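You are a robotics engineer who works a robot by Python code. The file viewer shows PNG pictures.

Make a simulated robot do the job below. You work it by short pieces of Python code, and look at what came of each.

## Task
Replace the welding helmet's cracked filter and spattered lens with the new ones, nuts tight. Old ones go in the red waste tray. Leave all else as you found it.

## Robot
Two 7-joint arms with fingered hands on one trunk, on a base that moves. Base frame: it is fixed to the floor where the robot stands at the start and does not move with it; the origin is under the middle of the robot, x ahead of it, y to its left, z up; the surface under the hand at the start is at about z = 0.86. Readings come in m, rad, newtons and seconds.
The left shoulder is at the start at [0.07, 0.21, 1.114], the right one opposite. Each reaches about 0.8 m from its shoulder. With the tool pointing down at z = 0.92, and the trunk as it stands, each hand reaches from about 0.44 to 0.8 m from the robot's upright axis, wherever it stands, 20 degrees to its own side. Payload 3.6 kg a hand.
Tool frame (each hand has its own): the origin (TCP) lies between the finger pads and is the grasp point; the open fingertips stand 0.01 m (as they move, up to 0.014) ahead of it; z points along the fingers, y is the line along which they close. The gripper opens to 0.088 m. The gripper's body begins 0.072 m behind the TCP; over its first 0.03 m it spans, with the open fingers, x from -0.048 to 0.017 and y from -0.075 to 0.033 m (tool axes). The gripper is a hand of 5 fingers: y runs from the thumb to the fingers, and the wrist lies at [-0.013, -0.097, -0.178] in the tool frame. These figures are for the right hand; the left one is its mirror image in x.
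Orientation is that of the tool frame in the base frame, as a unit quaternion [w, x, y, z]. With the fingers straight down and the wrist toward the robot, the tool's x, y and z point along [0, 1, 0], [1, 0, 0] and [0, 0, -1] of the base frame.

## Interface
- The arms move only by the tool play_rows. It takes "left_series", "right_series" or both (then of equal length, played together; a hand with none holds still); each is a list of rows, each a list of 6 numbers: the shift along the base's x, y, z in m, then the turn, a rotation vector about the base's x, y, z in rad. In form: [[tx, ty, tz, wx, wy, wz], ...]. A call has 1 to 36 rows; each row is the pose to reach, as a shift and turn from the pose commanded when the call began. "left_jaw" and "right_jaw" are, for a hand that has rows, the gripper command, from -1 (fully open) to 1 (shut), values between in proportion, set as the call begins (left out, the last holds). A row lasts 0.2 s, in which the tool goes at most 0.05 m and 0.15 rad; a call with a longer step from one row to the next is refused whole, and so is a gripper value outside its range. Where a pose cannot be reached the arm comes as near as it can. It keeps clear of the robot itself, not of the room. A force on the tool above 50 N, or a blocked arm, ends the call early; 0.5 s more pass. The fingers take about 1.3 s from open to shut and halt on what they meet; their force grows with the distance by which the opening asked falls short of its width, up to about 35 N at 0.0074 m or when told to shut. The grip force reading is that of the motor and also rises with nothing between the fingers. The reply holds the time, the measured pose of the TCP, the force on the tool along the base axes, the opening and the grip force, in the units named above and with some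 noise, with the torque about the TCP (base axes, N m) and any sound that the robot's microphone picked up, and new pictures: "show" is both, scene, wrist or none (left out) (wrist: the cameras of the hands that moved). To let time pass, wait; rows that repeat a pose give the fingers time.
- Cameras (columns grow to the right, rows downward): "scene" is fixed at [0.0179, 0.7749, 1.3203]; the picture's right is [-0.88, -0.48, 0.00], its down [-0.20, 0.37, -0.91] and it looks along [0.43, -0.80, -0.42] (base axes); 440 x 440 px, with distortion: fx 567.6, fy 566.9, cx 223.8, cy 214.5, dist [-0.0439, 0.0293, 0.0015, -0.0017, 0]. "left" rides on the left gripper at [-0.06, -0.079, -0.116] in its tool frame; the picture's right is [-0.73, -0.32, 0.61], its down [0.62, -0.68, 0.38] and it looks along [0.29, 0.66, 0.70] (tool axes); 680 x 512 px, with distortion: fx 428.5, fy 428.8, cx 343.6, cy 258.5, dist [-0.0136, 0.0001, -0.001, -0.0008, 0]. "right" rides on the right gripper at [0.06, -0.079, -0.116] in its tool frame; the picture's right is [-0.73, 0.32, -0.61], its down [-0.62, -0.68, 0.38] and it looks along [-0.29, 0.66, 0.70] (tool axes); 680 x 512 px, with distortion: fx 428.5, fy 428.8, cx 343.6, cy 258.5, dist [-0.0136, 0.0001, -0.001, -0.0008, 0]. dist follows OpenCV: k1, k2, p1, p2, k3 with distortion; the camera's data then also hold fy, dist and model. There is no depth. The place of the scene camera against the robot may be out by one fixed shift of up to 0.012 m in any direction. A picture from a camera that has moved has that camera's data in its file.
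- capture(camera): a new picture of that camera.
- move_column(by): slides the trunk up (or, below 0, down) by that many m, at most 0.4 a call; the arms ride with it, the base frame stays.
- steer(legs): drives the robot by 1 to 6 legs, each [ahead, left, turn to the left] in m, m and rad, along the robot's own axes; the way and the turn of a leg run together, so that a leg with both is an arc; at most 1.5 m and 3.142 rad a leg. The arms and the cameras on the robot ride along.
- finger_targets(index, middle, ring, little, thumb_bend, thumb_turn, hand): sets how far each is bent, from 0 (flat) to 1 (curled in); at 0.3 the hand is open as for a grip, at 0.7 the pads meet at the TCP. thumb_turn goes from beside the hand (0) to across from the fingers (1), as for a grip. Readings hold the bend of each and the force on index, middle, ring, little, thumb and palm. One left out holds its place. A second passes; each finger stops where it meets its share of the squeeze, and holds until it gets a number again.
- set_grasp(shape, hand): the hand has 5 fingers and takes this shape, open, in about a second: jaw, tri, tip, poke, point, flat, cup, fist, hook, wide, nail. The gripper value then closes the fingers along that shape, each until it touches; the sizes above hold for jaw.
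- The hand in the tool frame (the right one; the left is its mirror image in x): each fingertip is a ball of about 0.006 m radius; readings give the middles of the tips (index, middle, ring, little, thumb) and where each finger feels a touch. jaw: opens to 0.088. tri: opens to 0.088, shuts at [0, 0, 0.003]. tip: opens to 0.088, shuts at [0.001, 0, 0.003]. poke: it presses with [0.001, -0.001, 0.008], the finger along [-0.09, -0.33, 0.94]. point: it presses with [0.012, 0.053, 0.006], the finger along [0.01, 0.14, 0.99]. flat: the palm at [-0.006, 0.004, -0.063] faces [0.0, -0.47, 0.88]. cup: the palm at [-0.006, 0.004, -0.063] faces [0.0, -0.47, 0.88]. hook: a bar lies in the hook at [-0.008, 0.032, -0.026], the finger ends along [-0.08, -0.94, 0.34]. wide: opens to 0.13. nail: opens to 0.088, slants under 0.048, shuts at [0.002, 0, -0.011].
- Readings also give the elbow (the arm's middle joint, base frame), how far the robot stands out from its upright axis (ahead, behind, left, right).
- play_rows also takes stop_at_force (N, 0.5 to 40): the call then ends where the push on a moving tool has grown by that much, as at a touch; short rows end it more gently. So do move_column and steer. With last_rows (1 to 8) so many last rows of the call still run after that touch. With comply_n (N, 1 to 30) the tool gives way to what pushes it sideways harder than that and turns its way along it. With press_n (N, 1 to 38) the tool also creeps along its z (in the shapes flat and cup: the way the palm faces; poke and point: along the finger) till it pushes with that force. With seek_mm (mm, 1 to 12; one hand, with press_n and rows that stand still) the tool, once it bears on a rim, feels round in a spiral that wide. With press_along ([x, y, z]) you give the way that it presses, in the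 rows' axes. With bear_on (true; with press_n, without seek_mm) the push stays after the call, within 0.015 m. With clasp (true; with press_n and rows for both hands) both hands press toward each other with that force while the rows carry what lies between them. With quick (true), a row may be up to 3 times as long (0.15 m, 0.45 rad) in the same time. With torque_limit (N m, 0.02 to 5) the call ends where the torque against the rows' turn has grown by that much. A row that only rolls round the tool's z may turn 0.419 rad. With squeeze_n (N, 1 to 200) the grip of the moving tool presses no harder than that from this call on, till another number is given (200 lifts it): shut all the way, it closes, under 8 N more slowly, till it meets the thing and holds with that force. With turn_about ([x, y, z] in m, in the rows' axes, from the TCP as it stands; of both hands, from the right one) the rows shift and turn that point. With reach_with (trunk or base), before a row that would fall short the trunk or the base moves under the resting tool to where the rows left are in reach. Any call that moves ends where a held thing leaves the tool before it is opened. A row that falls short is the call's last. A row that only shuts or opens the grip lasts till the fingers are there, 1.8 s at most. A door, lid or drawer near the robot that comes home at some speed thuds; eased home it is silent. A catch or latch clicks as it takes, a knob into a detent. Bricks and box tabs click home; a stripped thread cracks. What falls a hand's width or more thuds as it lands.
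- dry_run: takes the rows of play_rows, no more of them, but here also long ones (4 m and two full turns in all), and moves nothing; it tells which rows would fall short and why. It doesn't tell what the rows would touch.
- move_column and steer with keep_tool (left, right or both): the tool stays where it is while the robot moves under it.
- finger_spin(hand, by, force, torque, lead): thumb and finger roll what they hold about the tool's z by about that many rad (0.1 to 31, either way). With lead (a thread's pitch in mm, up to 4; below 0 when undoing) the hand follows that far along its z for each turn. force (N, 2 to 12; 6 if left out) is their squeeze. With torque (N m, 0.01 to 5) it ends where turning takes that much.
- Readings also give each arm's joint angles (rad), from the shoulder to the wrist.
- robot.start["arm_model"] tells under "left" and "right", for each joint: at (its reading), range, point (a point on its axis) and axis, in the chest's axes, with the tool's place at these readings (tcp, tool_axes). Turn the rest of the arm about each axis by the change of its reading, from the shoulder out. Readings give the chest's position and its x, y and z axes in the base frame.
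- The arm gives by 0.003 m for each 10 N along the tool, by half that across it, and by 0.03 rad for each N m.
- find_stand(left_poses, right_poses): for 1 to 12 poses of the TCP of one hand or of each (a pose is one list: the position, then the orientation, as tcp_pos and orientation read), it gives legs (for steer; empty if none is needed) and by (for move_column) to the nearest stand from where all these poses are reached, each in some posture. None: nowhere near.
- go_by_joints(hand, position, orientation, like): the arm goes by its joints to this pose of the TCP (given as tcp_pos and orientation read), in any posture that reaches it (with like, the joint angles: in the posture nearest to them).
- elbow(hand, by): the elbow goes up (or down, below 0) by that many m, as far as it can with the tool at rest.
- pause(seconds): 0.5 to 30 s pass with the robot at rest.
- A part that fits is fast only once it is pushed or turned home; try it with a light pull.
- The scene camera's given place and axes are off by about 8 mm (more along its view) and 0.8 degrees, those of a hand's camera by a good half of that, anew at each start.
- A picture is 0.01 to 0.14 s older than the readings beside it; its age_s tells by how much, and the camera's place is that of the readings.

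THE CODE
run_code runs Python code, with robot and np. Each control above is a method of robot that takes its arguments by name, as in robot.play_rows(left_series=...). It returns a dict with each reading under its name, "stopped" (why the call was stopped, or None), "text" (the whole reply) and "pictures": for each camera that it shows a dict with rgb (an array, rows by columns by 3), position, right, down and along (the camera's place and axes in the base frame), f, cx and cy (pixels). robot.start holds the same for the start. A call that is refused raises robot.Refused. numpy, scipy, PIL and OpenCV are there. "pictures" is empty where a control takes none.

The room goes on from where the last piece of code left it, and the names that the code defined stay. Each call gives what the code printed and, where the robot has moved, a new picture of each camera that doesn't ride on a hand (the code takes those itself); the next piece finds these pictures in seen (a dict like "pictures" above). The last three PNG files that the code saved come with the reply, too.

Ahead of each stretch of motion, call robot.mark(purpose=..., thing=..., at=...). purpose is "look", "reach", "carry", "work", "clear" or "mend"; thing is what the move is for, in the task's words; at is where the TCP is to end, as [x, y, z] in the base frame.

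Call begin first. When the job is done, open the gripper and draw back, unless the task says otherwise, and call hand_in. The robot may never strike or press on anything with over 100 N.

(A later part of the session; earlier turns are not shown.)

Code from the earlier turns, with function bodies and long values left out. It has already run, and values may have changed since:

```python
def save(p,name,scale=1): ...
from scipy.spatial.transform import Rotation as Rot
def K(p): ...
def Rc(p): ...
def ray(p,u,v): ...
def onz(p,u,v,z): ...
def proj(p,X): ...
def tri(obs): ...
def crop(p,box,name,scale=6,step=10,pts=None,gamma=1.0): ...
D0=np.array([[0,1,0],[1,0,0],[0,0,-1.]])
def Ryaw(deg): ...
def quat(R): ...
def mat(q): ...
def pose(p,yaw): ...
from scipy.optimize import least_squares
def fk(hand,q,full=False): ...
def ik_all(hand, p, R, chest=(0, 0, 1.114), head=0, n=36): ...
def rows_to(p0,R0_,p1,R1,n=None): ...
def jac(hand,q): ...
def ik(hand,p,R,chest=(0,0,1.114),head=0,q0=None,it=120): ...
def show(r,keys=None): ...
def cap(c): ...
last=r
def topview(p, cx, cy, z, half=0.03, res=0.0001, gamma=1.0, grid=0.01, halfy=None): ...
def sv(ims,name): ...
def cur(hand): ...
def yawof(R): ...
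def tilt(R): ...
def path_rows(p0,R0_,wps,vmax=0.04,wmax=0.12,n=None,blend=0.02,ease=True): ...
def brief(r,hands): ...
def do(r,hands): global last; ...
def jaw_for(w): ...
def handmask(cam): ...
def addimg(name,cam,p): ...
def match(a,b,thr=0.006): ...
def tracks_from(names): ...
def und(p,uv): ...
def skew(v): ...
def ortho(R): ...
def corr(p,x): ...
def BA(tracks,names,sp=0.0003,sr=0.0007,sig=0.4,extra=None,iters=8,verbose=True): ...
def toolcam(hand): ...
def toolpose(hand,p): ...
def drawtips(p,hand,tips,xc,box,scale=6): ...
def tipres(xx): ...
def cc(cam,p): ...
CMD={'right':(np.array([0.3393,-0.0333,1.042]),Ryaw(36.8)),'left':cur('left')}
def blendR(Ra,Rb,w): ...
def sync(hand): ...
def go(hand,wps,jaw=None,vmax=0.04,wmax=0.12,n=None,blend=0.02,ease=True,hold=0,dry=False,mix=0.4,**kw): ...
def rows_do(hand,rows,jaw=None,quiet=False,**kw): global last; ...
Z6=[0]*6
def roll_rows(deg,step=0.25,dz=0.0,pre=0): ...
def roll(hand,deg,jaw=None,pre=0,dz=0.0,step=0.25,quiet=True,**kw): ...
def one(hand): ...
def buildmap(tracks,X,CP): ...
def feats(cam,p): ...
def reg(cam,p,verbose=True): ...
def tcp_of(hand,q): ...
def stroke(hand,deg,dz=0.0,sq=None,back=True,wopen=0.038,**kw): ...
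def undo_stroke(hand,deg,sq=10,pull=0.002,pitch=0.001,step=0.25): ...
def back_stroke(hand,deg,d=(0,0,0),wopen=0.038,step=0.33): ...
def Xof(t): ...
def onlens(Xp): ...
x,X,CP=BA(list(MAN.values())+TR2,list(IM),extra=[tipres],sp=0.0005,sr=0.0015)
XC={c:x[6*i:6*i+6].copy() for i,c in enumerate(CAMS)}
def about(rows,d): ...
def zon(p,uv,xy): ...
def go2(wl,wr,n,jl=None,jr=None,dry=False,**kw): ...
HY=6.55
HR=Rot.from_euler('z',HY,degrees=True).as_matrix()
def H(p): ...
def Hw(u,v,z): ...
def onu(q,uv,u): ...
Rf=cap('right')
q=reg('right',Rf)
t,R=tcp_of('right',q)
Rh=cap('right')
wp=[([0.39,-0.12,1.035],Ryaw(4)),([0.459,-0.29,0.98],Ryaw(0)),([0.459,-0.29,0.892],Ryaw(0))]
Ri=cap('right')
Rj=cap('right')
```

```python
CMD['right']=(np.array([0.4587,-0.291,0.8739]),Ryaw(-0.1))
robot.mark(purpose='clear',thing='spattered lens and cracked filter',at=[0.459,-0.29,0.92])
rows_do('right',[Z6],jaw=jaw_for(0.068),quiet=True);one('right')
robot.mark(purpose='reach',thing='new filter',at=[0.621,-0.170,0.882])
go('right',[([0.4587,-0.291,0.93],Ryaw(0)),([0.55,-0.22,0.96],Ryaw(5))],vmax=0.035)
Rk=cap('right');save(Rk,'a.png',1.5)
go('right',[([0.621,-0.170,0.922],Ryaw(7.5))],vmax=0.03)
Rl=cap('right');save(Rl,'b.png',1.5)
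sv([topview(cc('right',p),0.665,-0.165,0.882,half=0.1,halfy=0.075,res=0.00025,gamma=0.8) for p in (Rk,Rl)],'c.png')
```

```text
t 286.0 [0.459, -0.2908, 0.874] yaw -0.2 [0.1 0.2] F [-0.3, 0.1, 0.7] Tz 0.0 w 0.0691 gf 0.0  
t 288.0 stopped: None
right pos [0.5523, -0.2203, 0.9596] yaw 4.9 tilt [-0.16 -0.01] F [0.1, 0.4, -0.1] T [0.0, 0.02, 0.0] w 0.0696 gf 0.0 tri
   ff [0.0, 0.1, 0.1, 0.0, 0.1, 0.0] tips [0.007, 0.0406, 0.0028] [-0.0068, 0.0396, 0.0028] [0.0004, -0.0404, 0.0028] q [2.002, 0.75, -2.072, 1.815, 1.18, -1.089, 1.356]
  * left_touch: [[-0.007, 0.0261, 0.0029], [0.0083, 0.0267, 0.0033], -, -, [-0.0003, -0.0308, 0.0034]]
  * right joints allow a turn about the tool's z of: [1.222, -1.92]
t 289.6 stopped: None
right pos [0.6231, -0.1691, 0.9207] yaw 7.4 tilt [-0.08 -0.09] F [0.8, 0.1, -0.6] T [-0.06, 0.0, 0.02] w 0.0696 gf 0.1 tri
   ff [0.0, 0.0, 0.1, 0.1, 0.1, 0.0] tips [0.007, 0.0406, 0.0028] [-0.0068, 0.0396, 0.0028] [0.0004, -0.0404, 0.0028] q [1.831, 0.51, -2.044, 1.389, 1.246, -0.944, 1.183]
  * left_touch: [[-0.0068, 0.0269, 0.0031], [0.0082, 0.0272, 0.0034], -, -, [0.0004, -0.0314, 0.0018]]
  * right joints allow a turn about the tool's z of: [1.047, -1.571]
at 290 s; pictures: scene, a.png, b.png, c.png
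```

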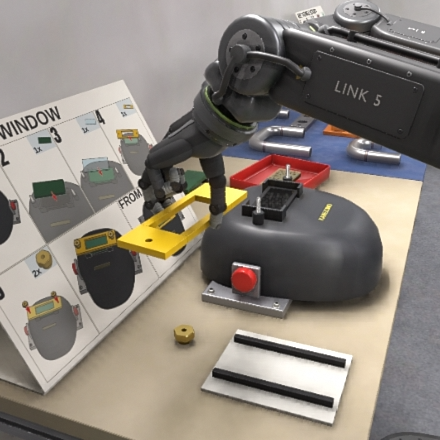

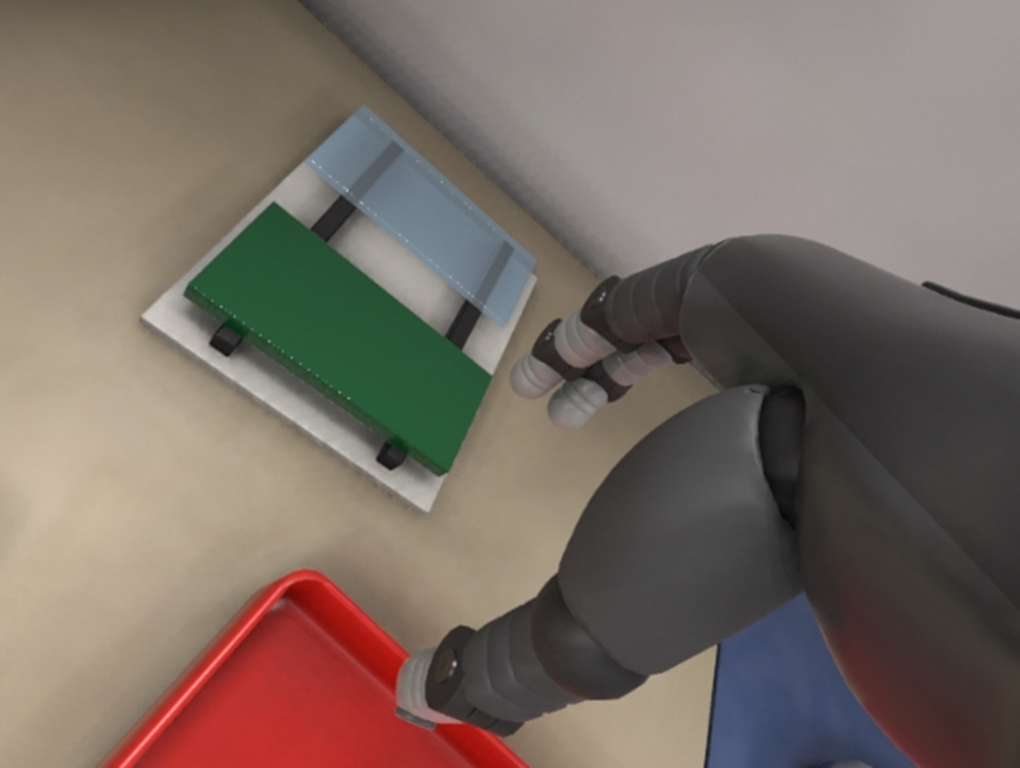

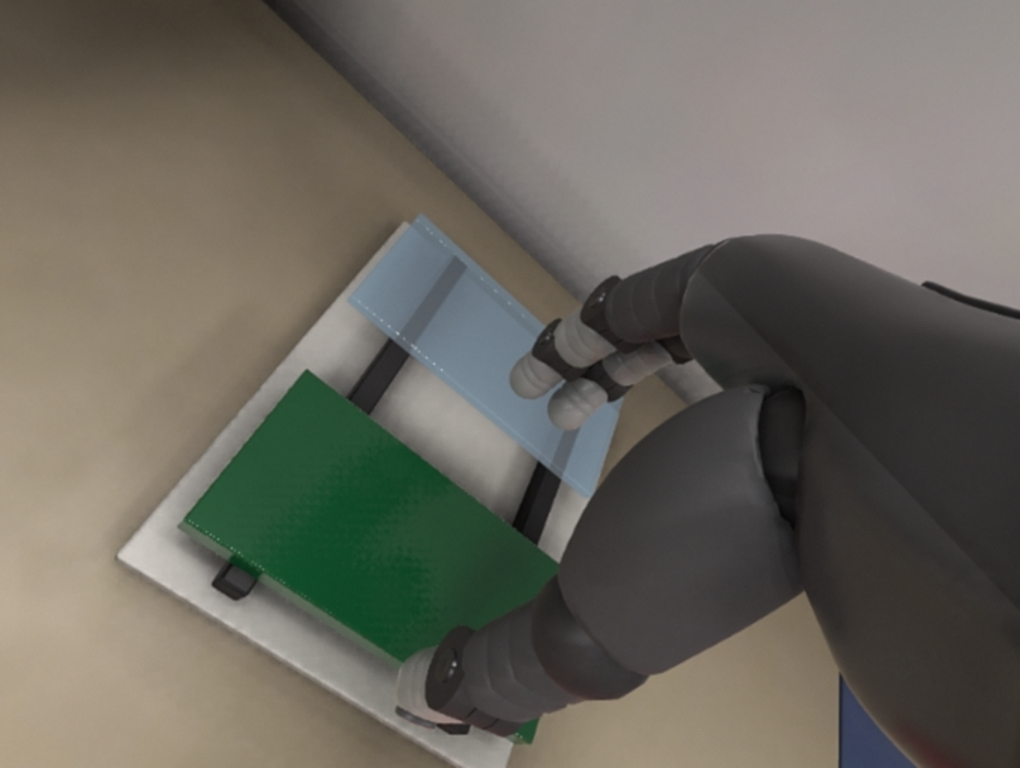

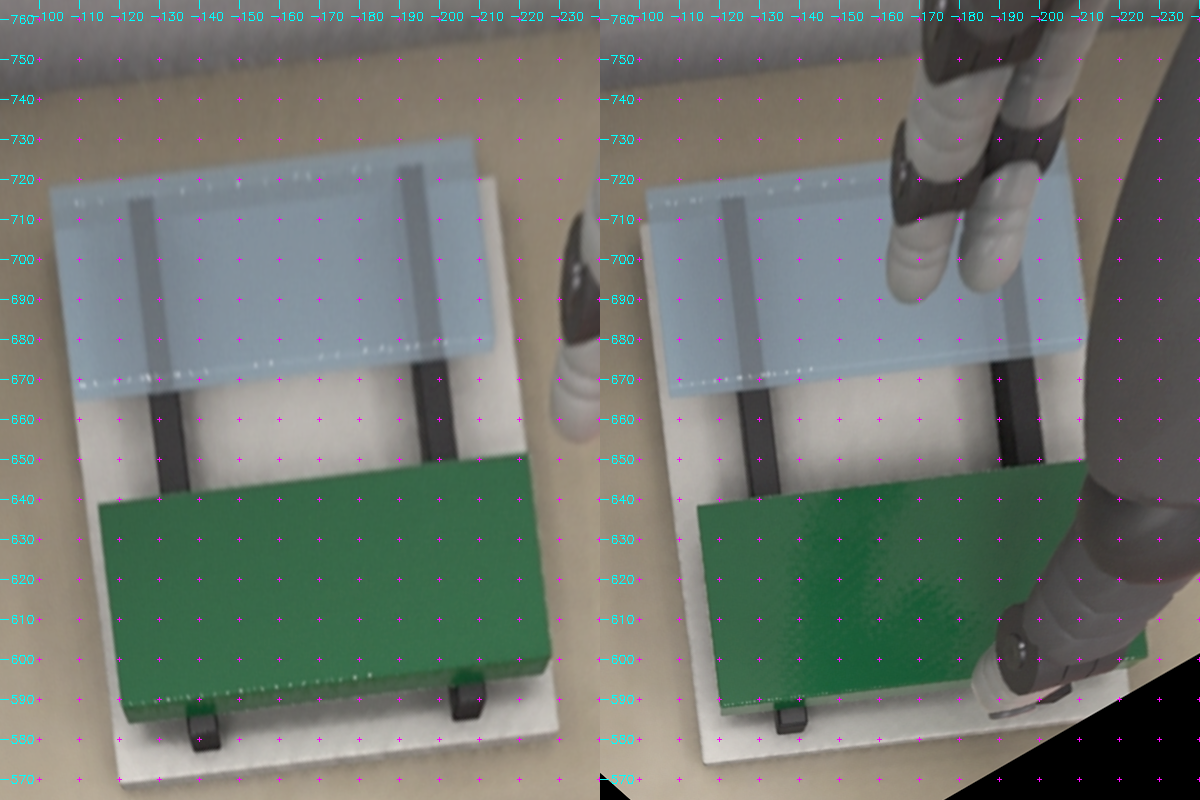

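```python
crop(Rk,(110,60,240,220),'a.png',7,gamma=0.6)
crop(Rk,(270,150,380,330),'b.png',6,gamma=0.6)
crop(Rl,(100,130,300,380),'c.png',5,gamma=0.6)
```

```text
at 290 s; pictures: a.png, b.png, c.png
```

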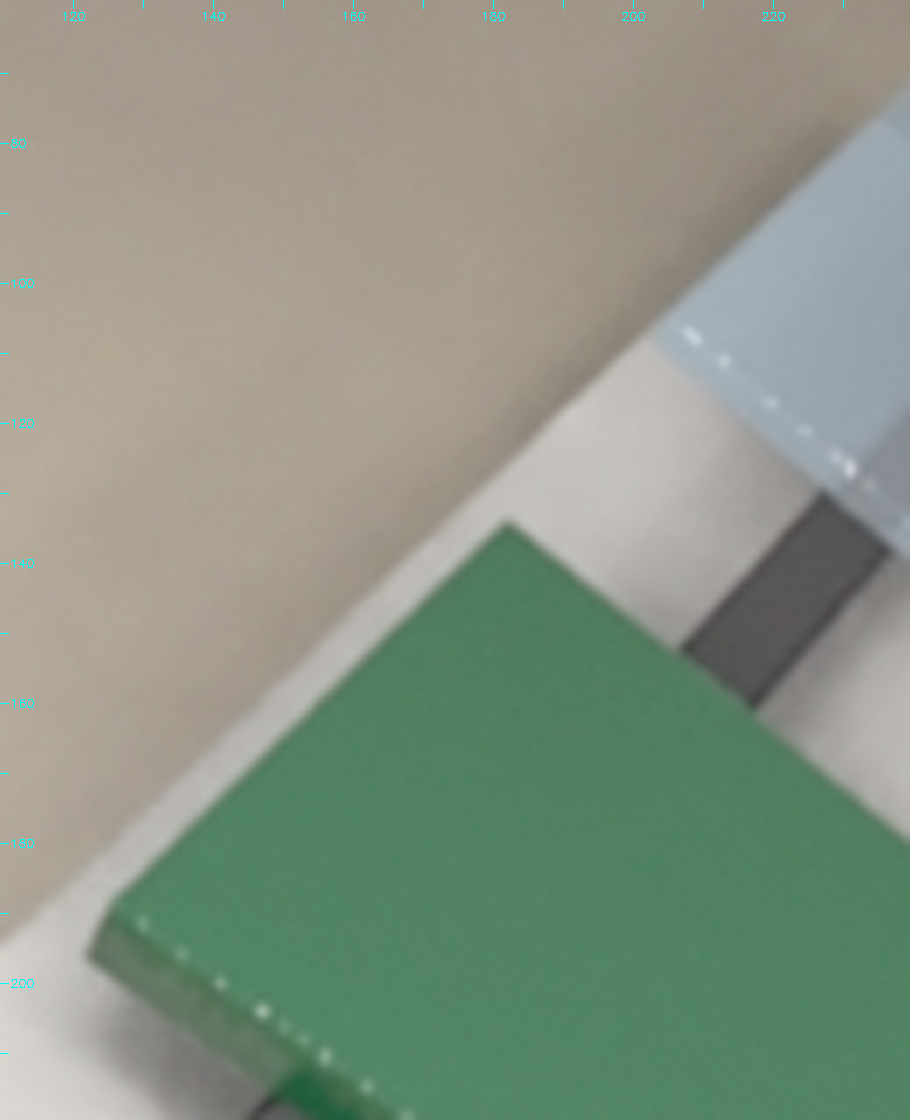

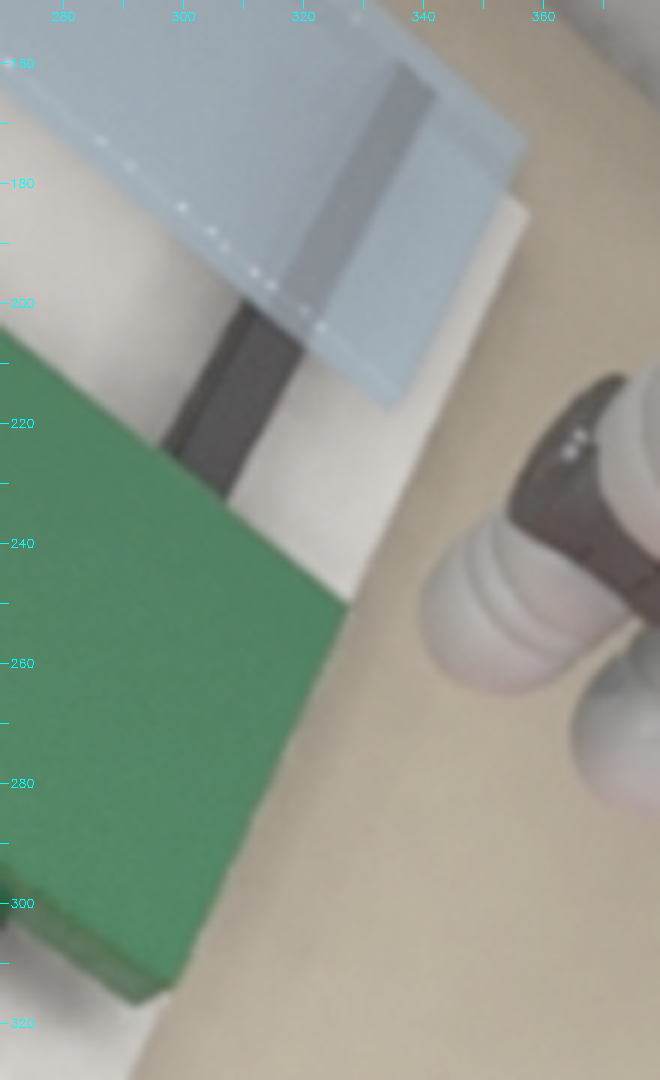

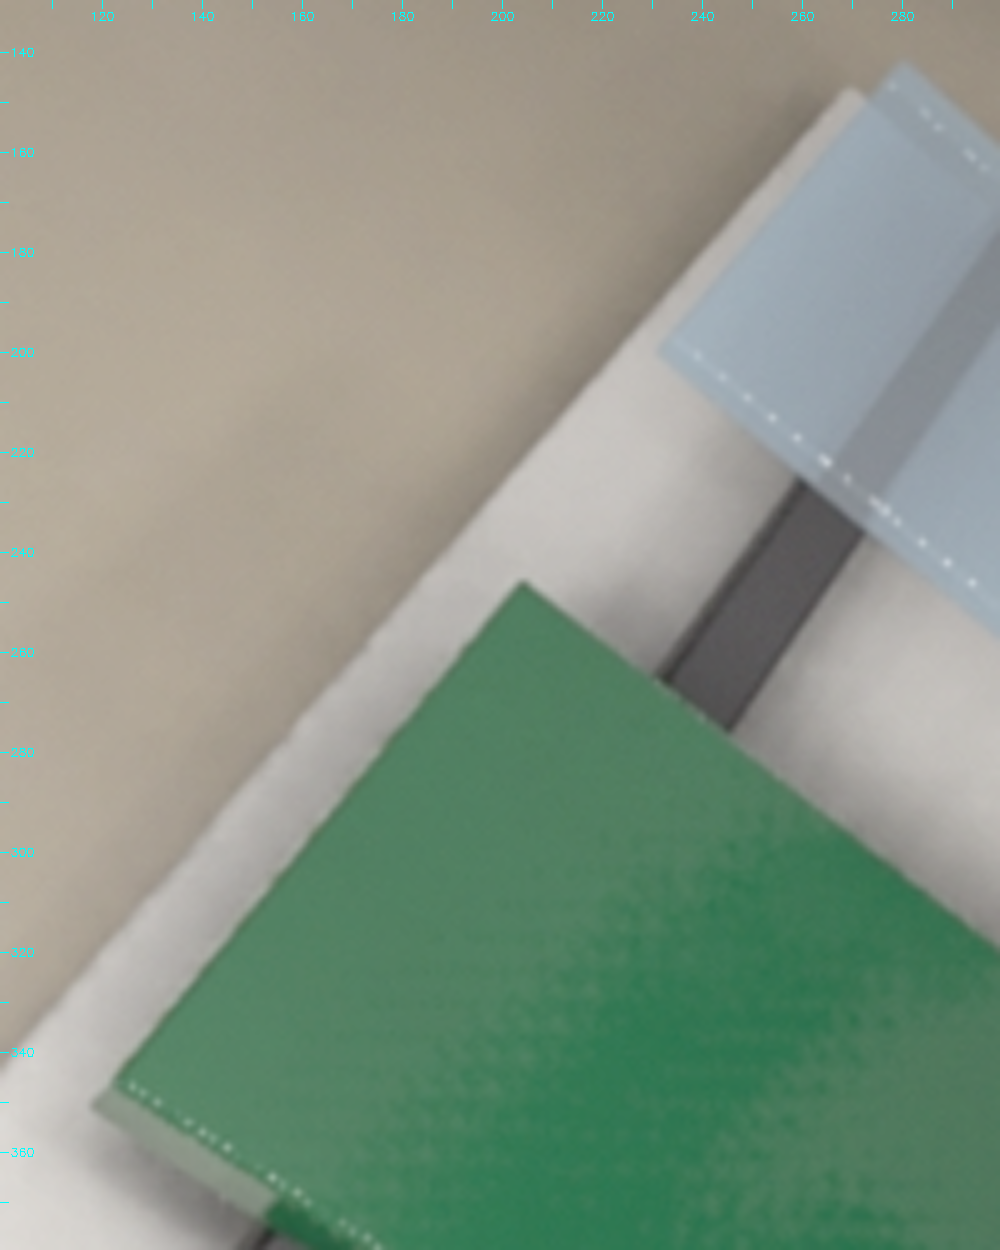

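```python
Qk,Ql=cc('right',Rk),cc('right',Rl)
def fitbox(obs,x0,L=0.108,W=0.051,t0=0.006):
    # obs: (cam,uv,su,sv,bottom)
    def P3(z,su,sv,b):
        R=Rot.from_euler('z',z[3]).as_matrix();return z[:3]+R@np.array([su*z[5]/2,sv*z[6]/2,-b*z[4]])
    def f(z): return np.r_[np.concatenate([proj(q,P3(z,su,sv,b))[0]-uv for q,uv,su,sv,b in obs]),(z[4]-t0)/0.003,(z[5]-W)/0.0004,(z[6]-L)/0.0002]
    s=least_squares(f,np.r_[x0,t0,W,L],x_scale=1e-3)
    print('centre',s.x[:3],'yaw %.2f'%np.degrees(s.x[3]),'t,W,L',s.x[4:],'res',s.fun.round(1));return s.x
fk_=[(Qk,(182,133.5),1,1,0),(Qk,(125.3,188.5),-1,1,0),(Qk,(121.5,196.3),-1,1,1),(Qk,(328,250.3),1,-1,0),(Qk,(298.5,314.3),-1,-1,0),(Qk,(292,317.3),-1,-1,1)]
fl_=[(Ql,(204,245),1,1,0),(Ql,(122.5,344.8),-1,1,0),(Ql,(117.3,350.7),-1,1,1),(Ql,(354.3,495.5),-1,-1,0)]
for o in (fk_,fl_,fk_+fl_): NF=fitbox(o,[0.62,-0.17,0.882,0.11])
lk_=[(Qk,(202,108),-1,1,1),(Qk,(242.5,70),1,1,0),(Qk,(357.7,173.3),1,-1,0),(Qk,(334,218.3),-1,-1,1),(Qk,(336.8,216),-1,-1,0)]
ll_=[(Ql,(231,199.8),-1,1,1),(Ql,(280,141.3),1,1,0),(Ql,(233.5,195.8),-1,1,0),(Ql,(391.5,331),-1,-1,1)]
for o in (lk_,ll_,lk_+ll_): NL=fitbox(o,[0.70,-0.16,0.879,0.11],t0=0.003)
print('wall foot',onz(Qk,250,42,0.862),onz(Qk,390,175,0.862),onz(Ql,250,75,0.862),onz(Ql,470,265,0.862))
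print('rack plate',tri([(Qk,94,211),(Ql,78.3,370)]))
print(toolpose('right',Rl)[0],CMD['right'][0])
```

```text
centre [ 0.6198 -0.1711  0.8824] yaw 6.74 t,W,L [0.0072 0.051  0.108 ] res [ 0.2 -0.  -0.2  0.3  0.  -0.3 -0.1  0.1  0.1 -0.4 -0.   0.2  0.4 -0.   0. ]
centre [ 0.6201 -0.1708  0.8817] yaw 6.71 t,W,L [0.0075 0.0509 0.108 ] res [ 0.3 -0.1 -0.1  0.5 -0.1 -0.3 -0.1 -0.1  0.5 -0.2  0. ]
centre [ 0.6201 -0.1709  0.8819] yaw 6.74 t,W,L [0.0072 0.0509 0.1081] res [-0.2  0.  -0.5  0.2 -0.3 -0.4 -0.6  0.  -0.4 -0.7 -0.6 -0.   0.7 -0.   0.2  0.7  0.4 -0.2  0.5  0.1  0.4 -0.1  0.3]
centre [ 0.7024 -0.158   0.8792] yaw 6.67 t,W,L [0.0032 0.051  0.108 ] res [ 0.6  0.2 -0.2 -0.6 -0.3 -0.  -0.1  0.1 -0.1  0.3  0.1 -0.1  0. ]
centre [ 0.703  -0.1573  0.8786] yaw 7.07 t,W,L [0.003  0.0509 0.108 ] res [ 0.  -0.3 -0.1 -0.4  0.2  0.6 -0.2  0.1 -0.  -0.1  0. ]
centre [ 0.703  -0.1576  0.8786] yaw 6.84 t,W,L [0.0031 0.0509 0.1081] res [ 0.3 -0.  -0.8 -0.7 -0.9 -0.5 -0.3 -0.5 -0.4 -0.2  0.3 -0.1  0.5 -0.   0.6  0.7 -0.2  0.9  0.  -0.2  0.4]
wall foot [ 0.7744 -0.0813  0.862 ] [ 0.7901 -0.2372  0.862 ] [ 0.7626 -0.057   0.862 ] [ 0.8036 -0.2604  0.862 ]
rack plate (array([ 0.5788, -0.1156,  0.8632]), [np.float64(6.831129716197835e-05), np.float64(6.831129716215361e-05)])
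[ 0.6229 -0.1698  0.9218] [ 0.6218 -0.1696  0.9215]
at 290 s; pictures: none, as the robot has not moved
```

```python
t,R=toolpose('right',Rl);print(yawof(R),tilt(R))
CMD['right']=(t,Ryaw(7.45))
go('right',[([0.6206,-0.1707,0.90],Ryaw(6.7)),([0.6206,-0.1707,0.8821],Ryaw(6.7))],vmax=0.012,stop_at_force=5)
Rm=cap('right');print(toolpose('right',Rm)[0]);save(Rm,'a.png',1.5)
def plate_in_tool(hand,obs,t0,free_tilt=True,verbose=True):
    # obs: (uv,su,sv,bottom); returns top-face centre and rotation in the tool frame (plate axes: u=width,v=length,w=up)
    tc=corr(toolcam(hand),XC[hand])
    def Rm_(z): return D0.T@Rot.from_rotvec(z[3:6]).as_matrix()
    def f(z): return np.r_[np.concatenate([proj(tc,z[:3]+Rm_(z)@np.array([su*0.0255,sv*0.054,-b*t0]))[0]-uv for uv,su,sv,b in obs])/0.4,z[3:5]/(0.03 if free_tilt else 0.001)]
    s=least_squares(f,np.zeros(6),x_scale=1e-3)
    sd=np.sqrt(np.diag(np.linalg.inv(s.jac.T@s.jac)))
    if verbose: print('in tool (mm)',(s.x[:3]*1000).round(2),'+-',(sd[:3]*1000).round(2),'rot deg',np.degrees(s.x[3:]).round(2),'+-',np.degrees(sd[3:]).round(2),'res',(s.fun*0.4).round(1))
    return s.x[:3],Rm_(s.x)
tc=corr(toolcam('right'),XC['right'])
crop(Rm,(130,160,450,512),'b.png',3,gamma=0.6,pts=[proj(tc,[sv_*0.054,su*0.0255-0.0005,0.0001])[0] for su in(1,-1) for sv_ in (1,-1)])
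```

```text
7.378098736254376 [-0.0757  0.043 ]
t 291.7 stopped: None
right pos [0.6188, -0.1692, 0.8829] yaw 6.8 tilt [ 0.09 -0.08] F [0.3, -0.1, 0.6] T [0.05, 0.02, 0.01] w 0.0696 gf 0.1 tri
   ff [0.0, 0.0, 0.0, 0.1, 0.0, 0.0] tips [0.007, 0.0406, 0.0028] [-0.0068, 0.0396, 0.0028] [0.0004, -0.0404, 0.0028] q [1.759, 0.504, -2.058, 1.393, 1.159, -0.909, 1.262]
  * left_touch: [[-0.0077, 0.0273, 0.0023], [0.0077, 0.0272, 0.0022], -, -, [-0.0002, -0.0308, 0.0031]]
  * right joints allow a turn about the tool's z of: [1.222, -1.571]
[ 0.619  -0.1704  0.8842]
at 292 s; pictures: scene, a.png, b.png
```

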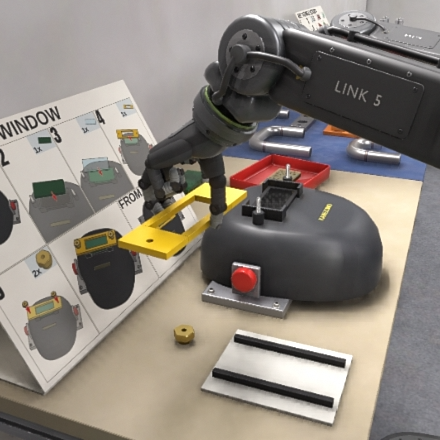

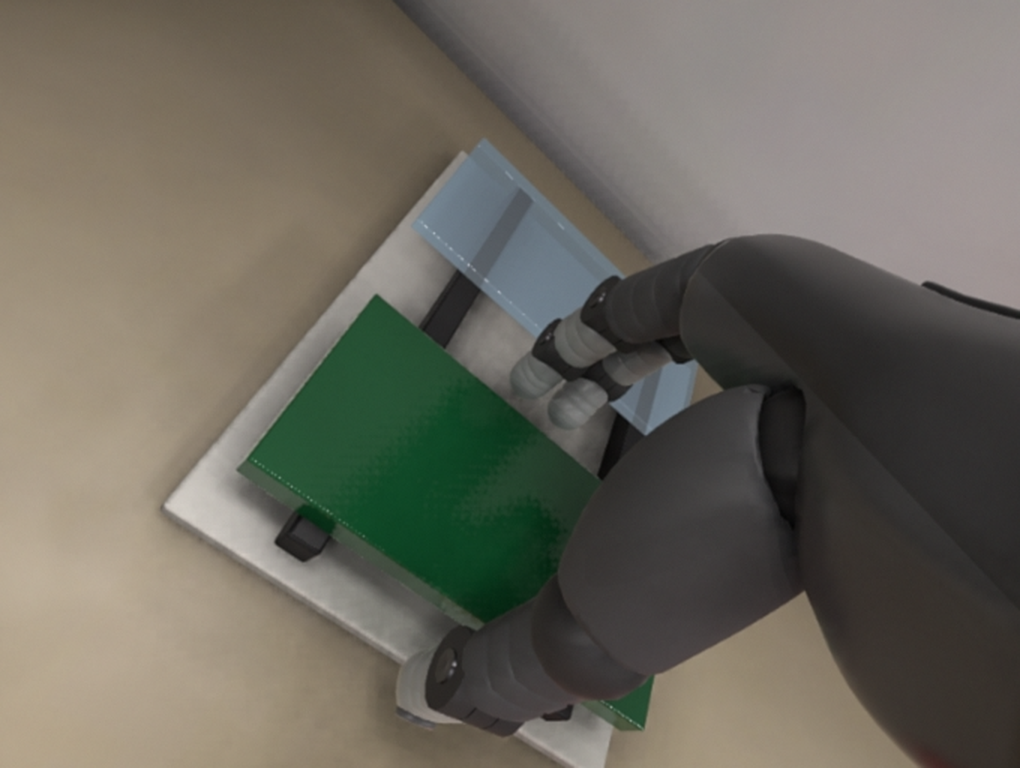

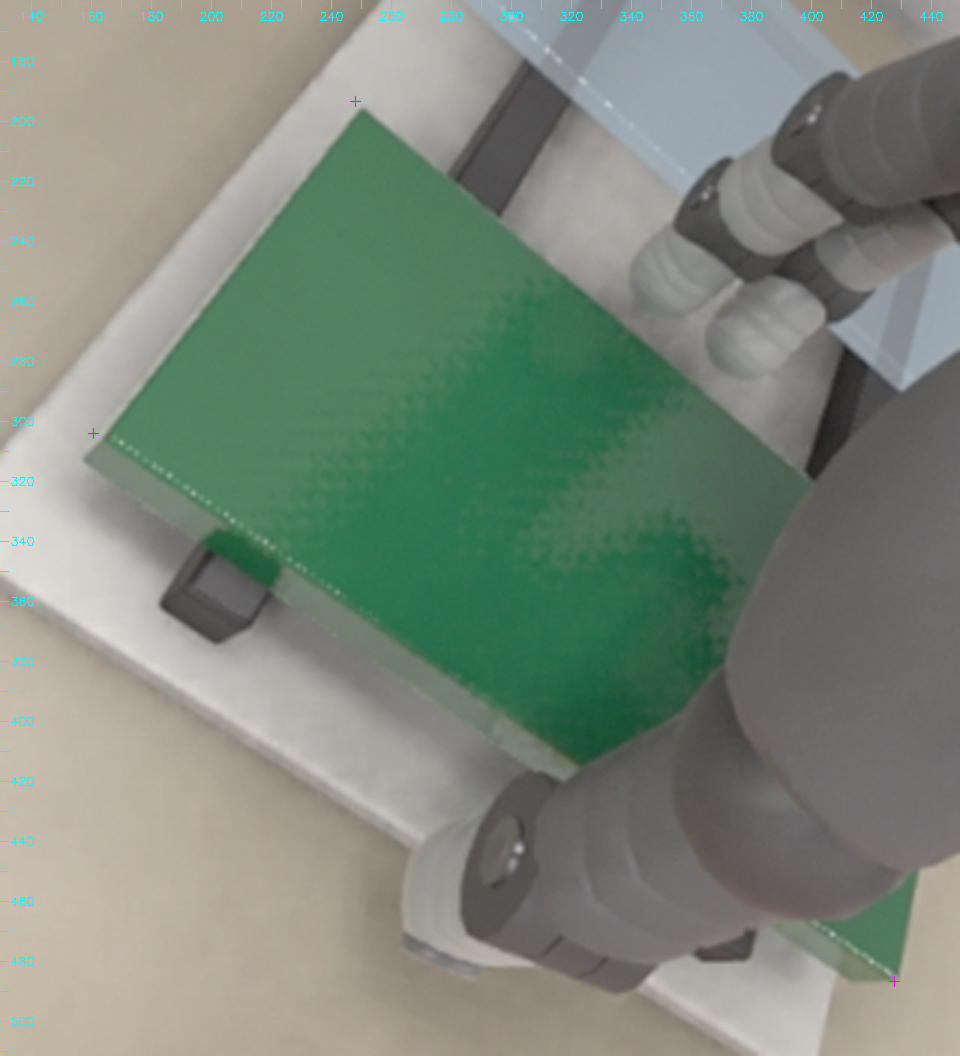

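```python
pc,pR=plate_in_tool('right',[((250.2,195.3),1,1,0),((164.5,304.3),-1,1,0),((157.3,312.7),-1,1,1),((429.2,486.3),-1,-1,0)],0.007,free_tilt=False)
```

```text
in tool (mm) [-1.    0.11  0.62] +- [0.07 0.1  0.19] rot deg [-0.02  0.02 -0.06] +- [0.06 0.06 0.08] res [ 0.4 -0.4  0.2  0.6 -0.2 -0.3 -0.3 -0.1 -0.2  0.1]
at 292 s; pictures: none, as the robot has not moved
```

```python
CMD['right']=(np.array([0.6197,-0.1700,0.8828]),Ryaw(6.75))
r=rows_do('right',[Z6,Z6],jaw=1,squeeze_n=12)
robot.mark(purpose='carry',thing='new filter',at=[0.3323,0.0422,0.981])
wp=[([0.6197,-0.170,0.94],Ryaw(6.7)),([0.50,-0.12,1.035],Ryaw(6.6)),([0.36,0.0,1.035],Ryaw(HY)),(Hw(0.3,1,1020),Ryaw(HY))]
if 0.04<r['right_gripper_width']<0.053:
    go('right',[([0.6197,-0.170,0.90],Ryaw(6.75))],vmax=0.008)
    Rn=cap('right');save(Rn,'a.png',1.3)
    go('right',wp,dry=True,vmax=0.03)
```

```text
t 293.9 stopped: None
right pos [0.6187, -0.1691, 0.8828] yaw 6.8 tilt [ 0.09 -0.08] F [-0.7, -0.2, -0.9] T [0.01, -0.03, 0.02] w 0.0451 gf 12.1 tri
   ff [6.2, 5.7, 0.1, 0.0, 11.7, 0.0] tips [0.0067, 0.0261, 0.0045] [-0.0073, 0.0252, 0.0024] [-0.0006, -0.0321, 0.0032] q [1.759, 0.504, -2.058, 1.393, 1.157, -0.909, 1.262]
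  * left_mean force: [0.36, -0.11, -0.6]
  * left_touch: [[-0.0072, 0.0269, 0.0032], [0.0077, 0.028, 0.0029], -, -, [0.0009, -0.0303, 0.0028]]
  * right_mean force: [0.0, 0.14, -0.02]
  * right_touch: [[0.0069, 0.0215, 0.004], [-0.0065, 0.0236, 0.0032], -, -, [-0.0002, -0.0279, 0.0025]]
  * right joints allow a turn about the tool's z of: [1.222, -1.571]
t 295.1 stopped: None
right pos [0.6199, -0.1685, 0.898] yaw 6.8 tilt [ 0.09 -0.08] F [-0.2, 0.3, -0.4] T [0.05, 0.01, -0.01] w 0.0451 gf 12.0 tri
   ff [6.2, 5.8, 0.0, 0.0, 11.8, 0.0] tips [0.0067, 0.0261, 0.0045] [-0.0073, 0.0252, 0.0024] [-0.0006, -0.0321, 0.0032] q [1.787, 0.504, -2.061, 1.396, 1.187, -0.92, 1.246]
  * left_touch: [[-0.0068, 0.0278, 0.0029], [0.0084, 0.0276, 0.0033], -, -, [0.0004, -0.0313, 0.0014]]
  * right_touch: [[0.0066, 0.022, 0.0026], [-0.0076, 0.0234, 0.0028], -, -, [0.0, -0.028, 0.003]]
  * right joints allow a turn about the tool's z of: [1.222, -1.571]
17 every row is in reach
right fingertips at the last pose, as now bent (base frame): [[0.356, 0.053, 1.016], [0.358, 0.039, 1.017], [0.33, 0.022, 1.075], [0.33, 0.012, 1.079], [0.299, 0.04, 1.017]]
at 295 s; pictures: scene, a.png
```

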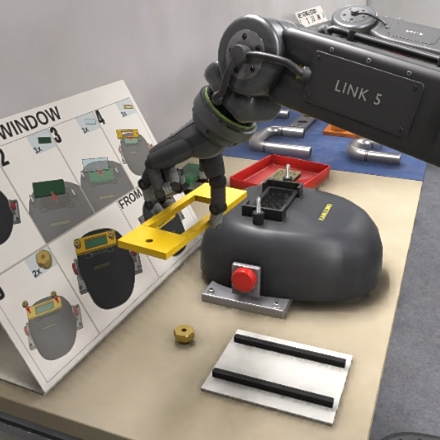

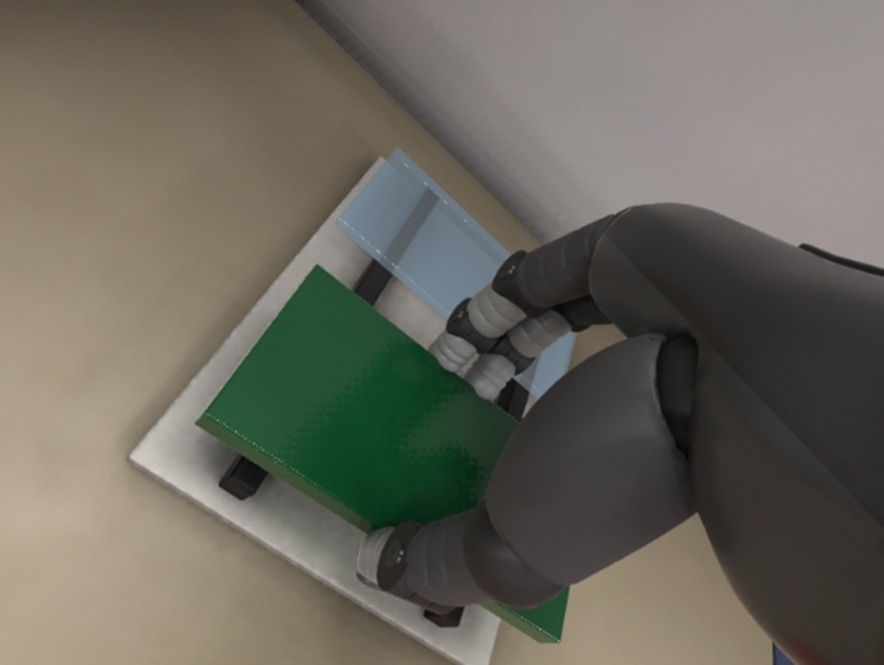

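```python
wp=[([0.6197,-0.170,0.94],Ryaw(6.7)),([0.50,-0.12,1.035],Ryaw(6.6)),([0.35,0.02,1.035],Ryaw(HY)),(Hw(3,1,1018),Ryaw(HY)),(Hw(3,1,1003),Ryaw(HY))]
go('right',wp,vmax=0.03,blend=0.015)
Ro=cap('right');save(Ro,'a.png',1.5)
Qo=reg('right',Ro);t,R=tcp_of('right',Qo);print(H(t),yawof(R),tilt(R))
crop(Ro,(95,160,305,390),'b.png',5,gamma=0.55)
crop(Ro,(290,420,470,512),'c.png',6,gamma=0.55)
```

```text
t 299.0 stopped: None
right pos [0.3328, 0.0443, 1.0021] yaw 6.3 tilt [-0.07 -0.25] F [0.7, 0.4, -0.7] T [-0.01, 0.0, -0.02] w 0.045 gf 12.3 tri
   ff [6.2, 5.7, 0.0, 0.0, 11.8, 0.0] tips [0.0067, 0.0261, 0.0045] [-0.0073, 0.0252, 0.0024] [-0.0006, -0.0321, 0.0032] q [2.161, -0.087, -1.866, 1.752, 1.489, -1.374, 1.962]
  * left_touch: [[-0.0065, 0.0274, 0.0031], [0.0082, 0.0278, 0.003], -, -, [-0.0003, -0.0314, 0.0016]]
  * right_touch: [[0.0067, 0.0222, 0.0043], [-0.0072, 0.0228, 0.0031], -, -, [0.0002, -0.0277, 0.0031]]
  * right joints allow a turn about the tool's z of: [0.349, -2.618]
reg n 133 med 0.31 corr [ 0.3  0.7  0.6 -3.   0.3 -0.7]
[  -0.76    2.15 1003.04] 6.224528670037926 [-0.2946 -0.2811]
at 299 s; pictures: scene, a.png, b.png, c.png
```

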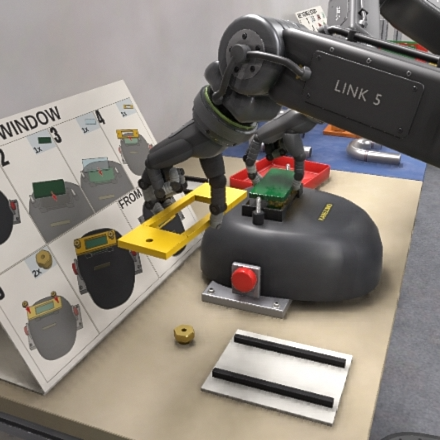

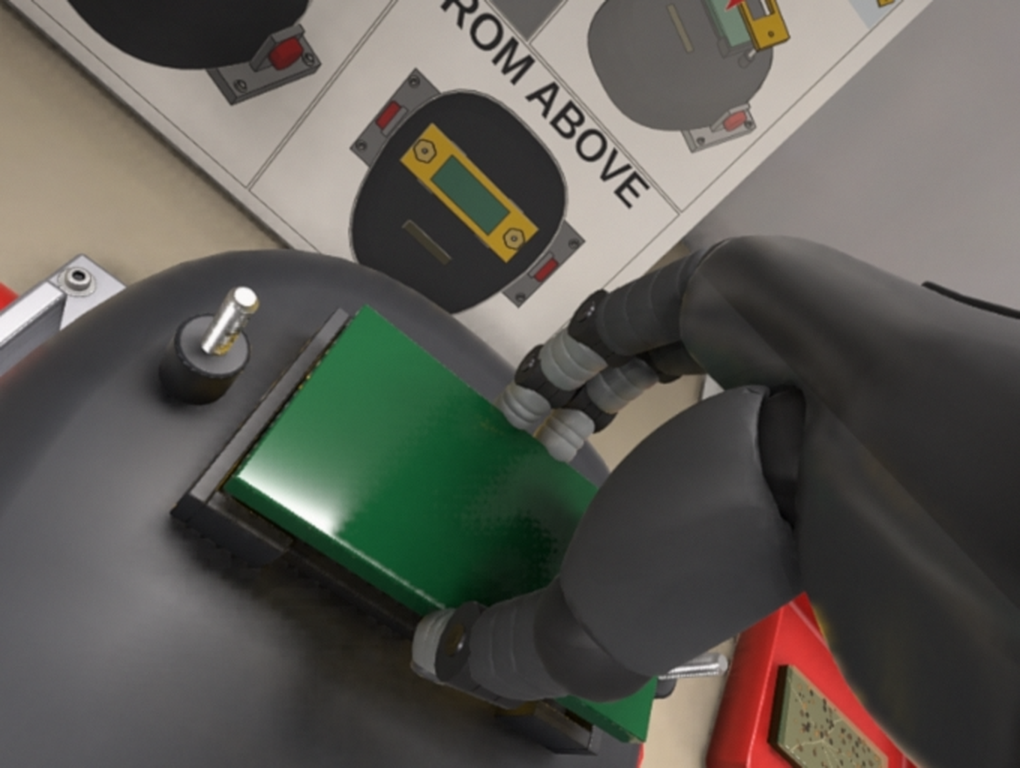

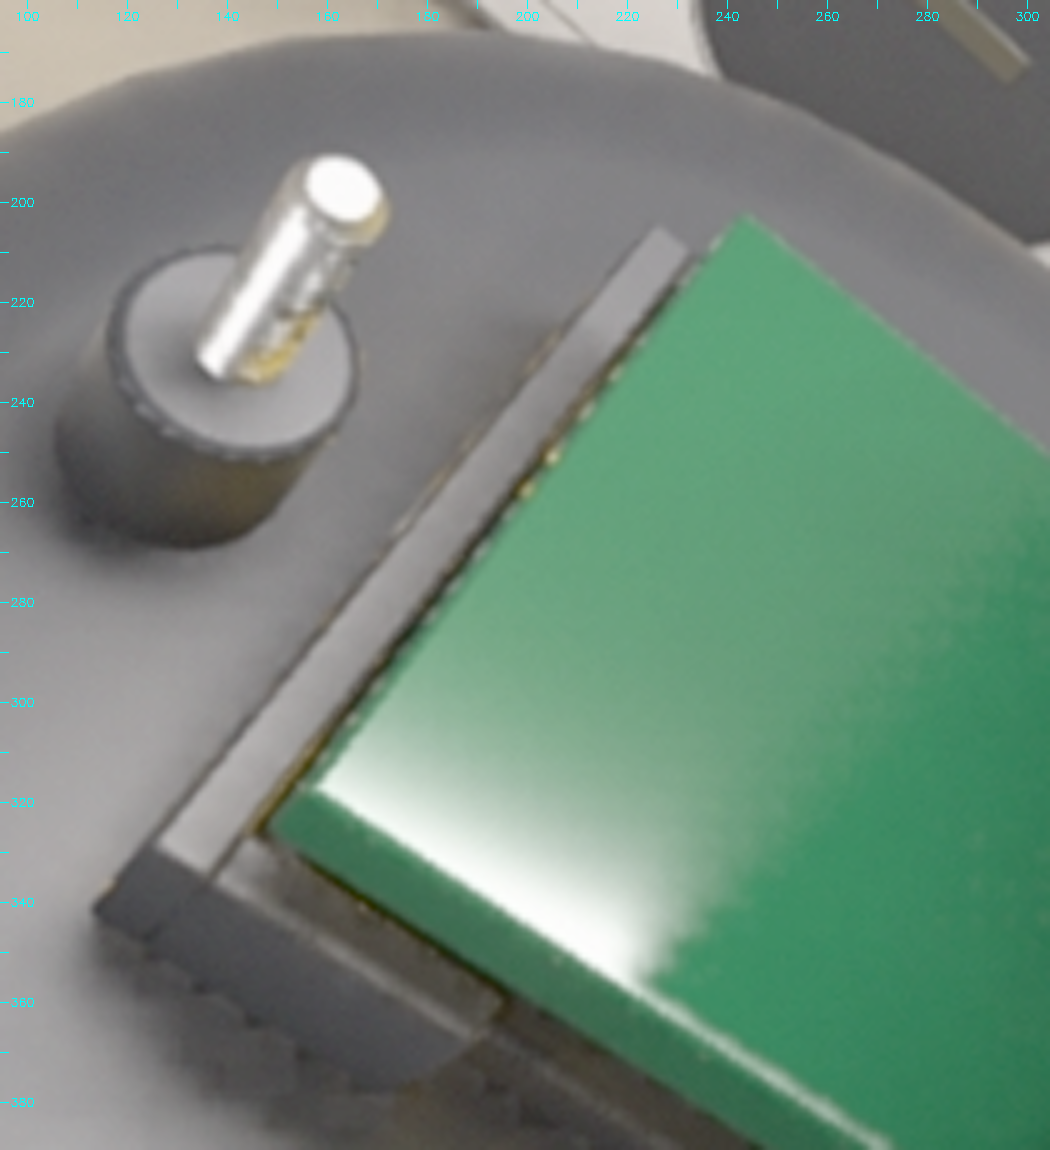

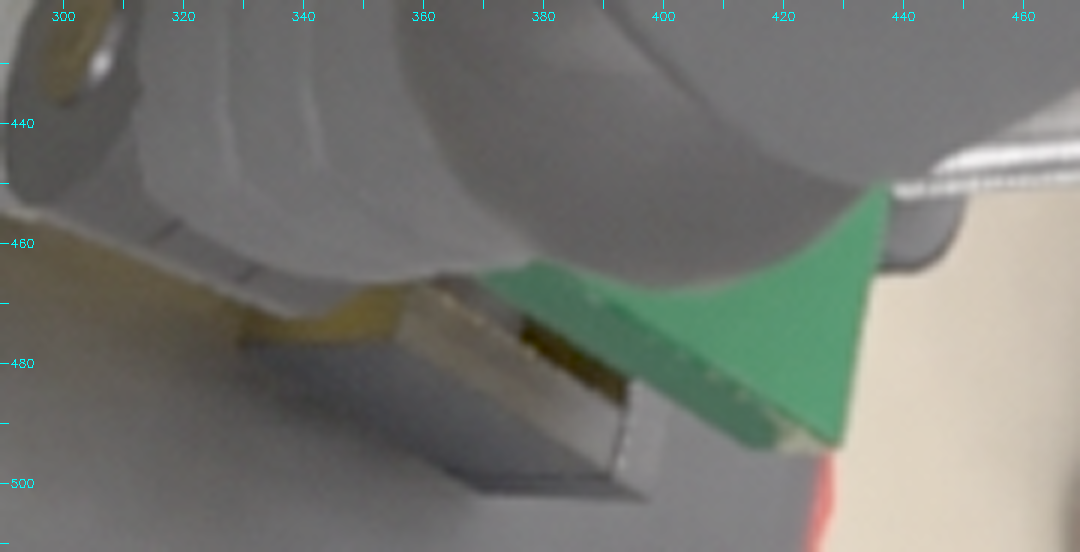

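```python
pc,pR=plate_in_tool('right',[((243.3,202),1,1,0),((154.7,316.2),-1,1,0),((147.2,324.5),-1,1,1),((430,494),-1,-1,0),((414.5,494.3),-1,-1,1)],0.007)
pc2,pR2=plate_in_tool('right',[((243.3,202),1,1,0),((154.7,316.2),-1,1,0),((147.2,324.5),-1,1,1),((430,494),-1,-1,0),((414.5,494.3),-1,-1,1)],0.007,free_tilt=False)
SEAT={'FLo':(30,58.55,982.3),'NLo':(-30,58.55,982.3),'NLi':(-26.5,54.6,982.3),'NRi':(-26.5,-54.6,982.3),'NRo':(-30,-58.55,982.3),'NRe':(-30,-36.5,982.3),'NLe':(-30,36.5,982.3),'sL':(0,74,1004.5),'FLi':(26.5,54.6,982.3),'sR':(0,-74,1004.5)}
def seatfit(hand,q,obs):
    for k,uv in obs.items(): print(k,H(onz(q,*uv,SEAT[k][2]/1000)),end='; ')
    A=np.array([Hw(*SEAT[k]) for k in obs]);B=np.array(list(obs.values()))
    s=least_squares(lambda z:np.r_[(proj(corr(q,z),A)-B).ravel()/0.5,z[:3]/0.001,z[3:]/0.0015],np.zeros(6),x_scale=1e-3)
    print('\nseatfit',(s.x*1000).round(2),(s.fun[:-6]*0.5).round(1));return corr(q,s.x)
Qs=seatfit('right',Qo,dict(FLo=(226,204.5),NLo=(125.3,328.5),NLi=(144.3,326.8),NRi=(393.7,487.3),NRo=(398,502.7),NRe=(355,475.5),sL=(163.3,197.3)))
def plate_world(hand,q,pc,pR):
    t,R=tcp_of(hand,q);Rw=R@pR;c=t+R@pc
    print('TCP',H(t),'yaw %.2f'%yawof(R),'| plate',H(c),'rot vs seat (deg)',np.degrees(Rot.from_matrix(HR.T@Rw).as_rotvec()).round(2));return t,R,c,Rw
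for q_ in (Qo,Qs):
    for a,b in ((pc,pR),(pc2,pR2)): plate_world('right',q_,a,b)
```

```text
in tool (mm) [-0.61 -3.17  0.62] +- [0.08 0.14 0.22] rot deg [-1.18 -0.03  0.51] +- [0.36 0.48 0.14] res [-0.6 -0.3 -0.   0.4  0.6 -0.5 -0.6  0.2  0.5  0.1 -0.3 -0. ]
in tool (mm) [-0.53 -3.58 -0.13] +- [0.07 0.08 0.15] rot deg [-0.08  0.04  0.94] +- [0.06 0.06 0.07] res [-0.2 -1.8  0.4  1.1  0.5  0.  -0.9  0.4 -0.1  0.1 -0.6  0.3]
FLo [ 30.53  58.83 982.3 ]; NLo [-29.96  58.94 982.3 ]; NLi [-26.43  54.91 982.3 ]; NRi [-25.82 -55.06 982.3 ]; NRo [-29.87 -58.88 982.3 ]; NRe [-29.9  -36.07 982.3 ]; sL [   0.36   74.6  1004.5 ]; 
seatfit [ 0.    0.41  0.61 -0.55 -0.22  0.75] [-0.5 -0.1  0.2 -0.3 -0.  -0.4 -0.8  0.8 -0.2 -0.5  1.1  0.3  0.2  0.3]
TCP [  -0.76    2.15 1003.04] yaw 6.22 | plate [  -3.94    1.56 1002.45] rot vs seat (deg) [-1.43  0.3   0.18]
TCP [  -0.76    2.15 1003.04] yaw 6.22 | plate [  -4.34    1.65 1003.19] rot vs seat (deg) [-0.32  0.37  0.62]
TCP [  -0.73    1.71 1002.41] yaw 6.18 | plate [  -3.91    1.12 1001.81] rot vs seat (deg) [-1.4   0.32  0.14]
TCP [  -0.73    1.71 1002.41] yaw 6.18 | plate [  -4.31    1.21 1002.56] rot vs seat (deg) [-0.3   0.39  0.57]
at 299 s; pictures: none, as the robot has not moved
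```

```python
def target_for(pc,pR,u,v,z,rot=(0,0,0)):
    Rw=HR@Rot.from_rotvec(np.radians(rot)).as_matrix();R=Rw@pR.T;return Hw(u,v,z)-R@pc,R
t,R=tcp_of('right',Qs);CMD['right']=(t,R)
pRm=blendR(pR,pR2,0.15);pcm=pc*0.85+pc2*0.15
tt,Rt=target_for(pcm,pRm,0.1,0,991.7)
go('right',[(tt,Rt)],vmax=0.005,mix=0,hold=1)
Rp=cap('right')
Qp=reg('right',Rp);plate_world('right',Qp,pcm,pRm)
def marks(q,keys): return [proj(q,Hw(*SEAT[k]))[0] for k in keys]
crop(Rp,(95,150,305,380),'b.png',5,gamma=0.55,pts=marks(Qp,SEAT))
crop(Rp,(320,420,540,512),'c.png',5,gamma=0.55,pts=marks(Qp,SEAT))
```

```text
t 300.2 stopped: None
right pos [0.3382, 0.0449, 0.9932] yaw 6.3 tilt [0.1  1.14] F [-1.4, -0.2, -1.5] T [0.0, -0.02, 0.0] w 0.0447 gf 11.7 tri
   ff [6.4, 5.0, 0.0, 0.1, 12.0, 0.0] tips [0.0072, 0.0256, 0.0035] [-0.0079, 0.0259, 0.0038] [0.0026, -0.0333, 0.003] q [2.1, -0.063, -1.854, 1.768, 1.414, -1.389, 1.986]
  * left_touch: [[-0.0072, 0.0271, 0.0026], [0.008, 0.0266, 0.0031], -, -, [0.0003, -0.0307, 0.0021]]
  * right_touch: [[0.0073, 0.0221, 0.003], [-0.0067, 0.0219, 0.004], -, -, [0.0028, -0.0287, 0.0032]]
  * right joints allow a turn about the tool's z of: [0.524, -2.618]
reg n 128 med 0.37 corr [ 0.  -0.2 -0.5  0.5  0.2 -1.1]
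TCP [  5.74   0.68 992.36] yaw 6.27 | plate [  2.5    0.1  991.83] rot vs seat (deg) [ 0.06 -0.27  0.29]
at 300 s; pictures: scene, b.png, c.png
```

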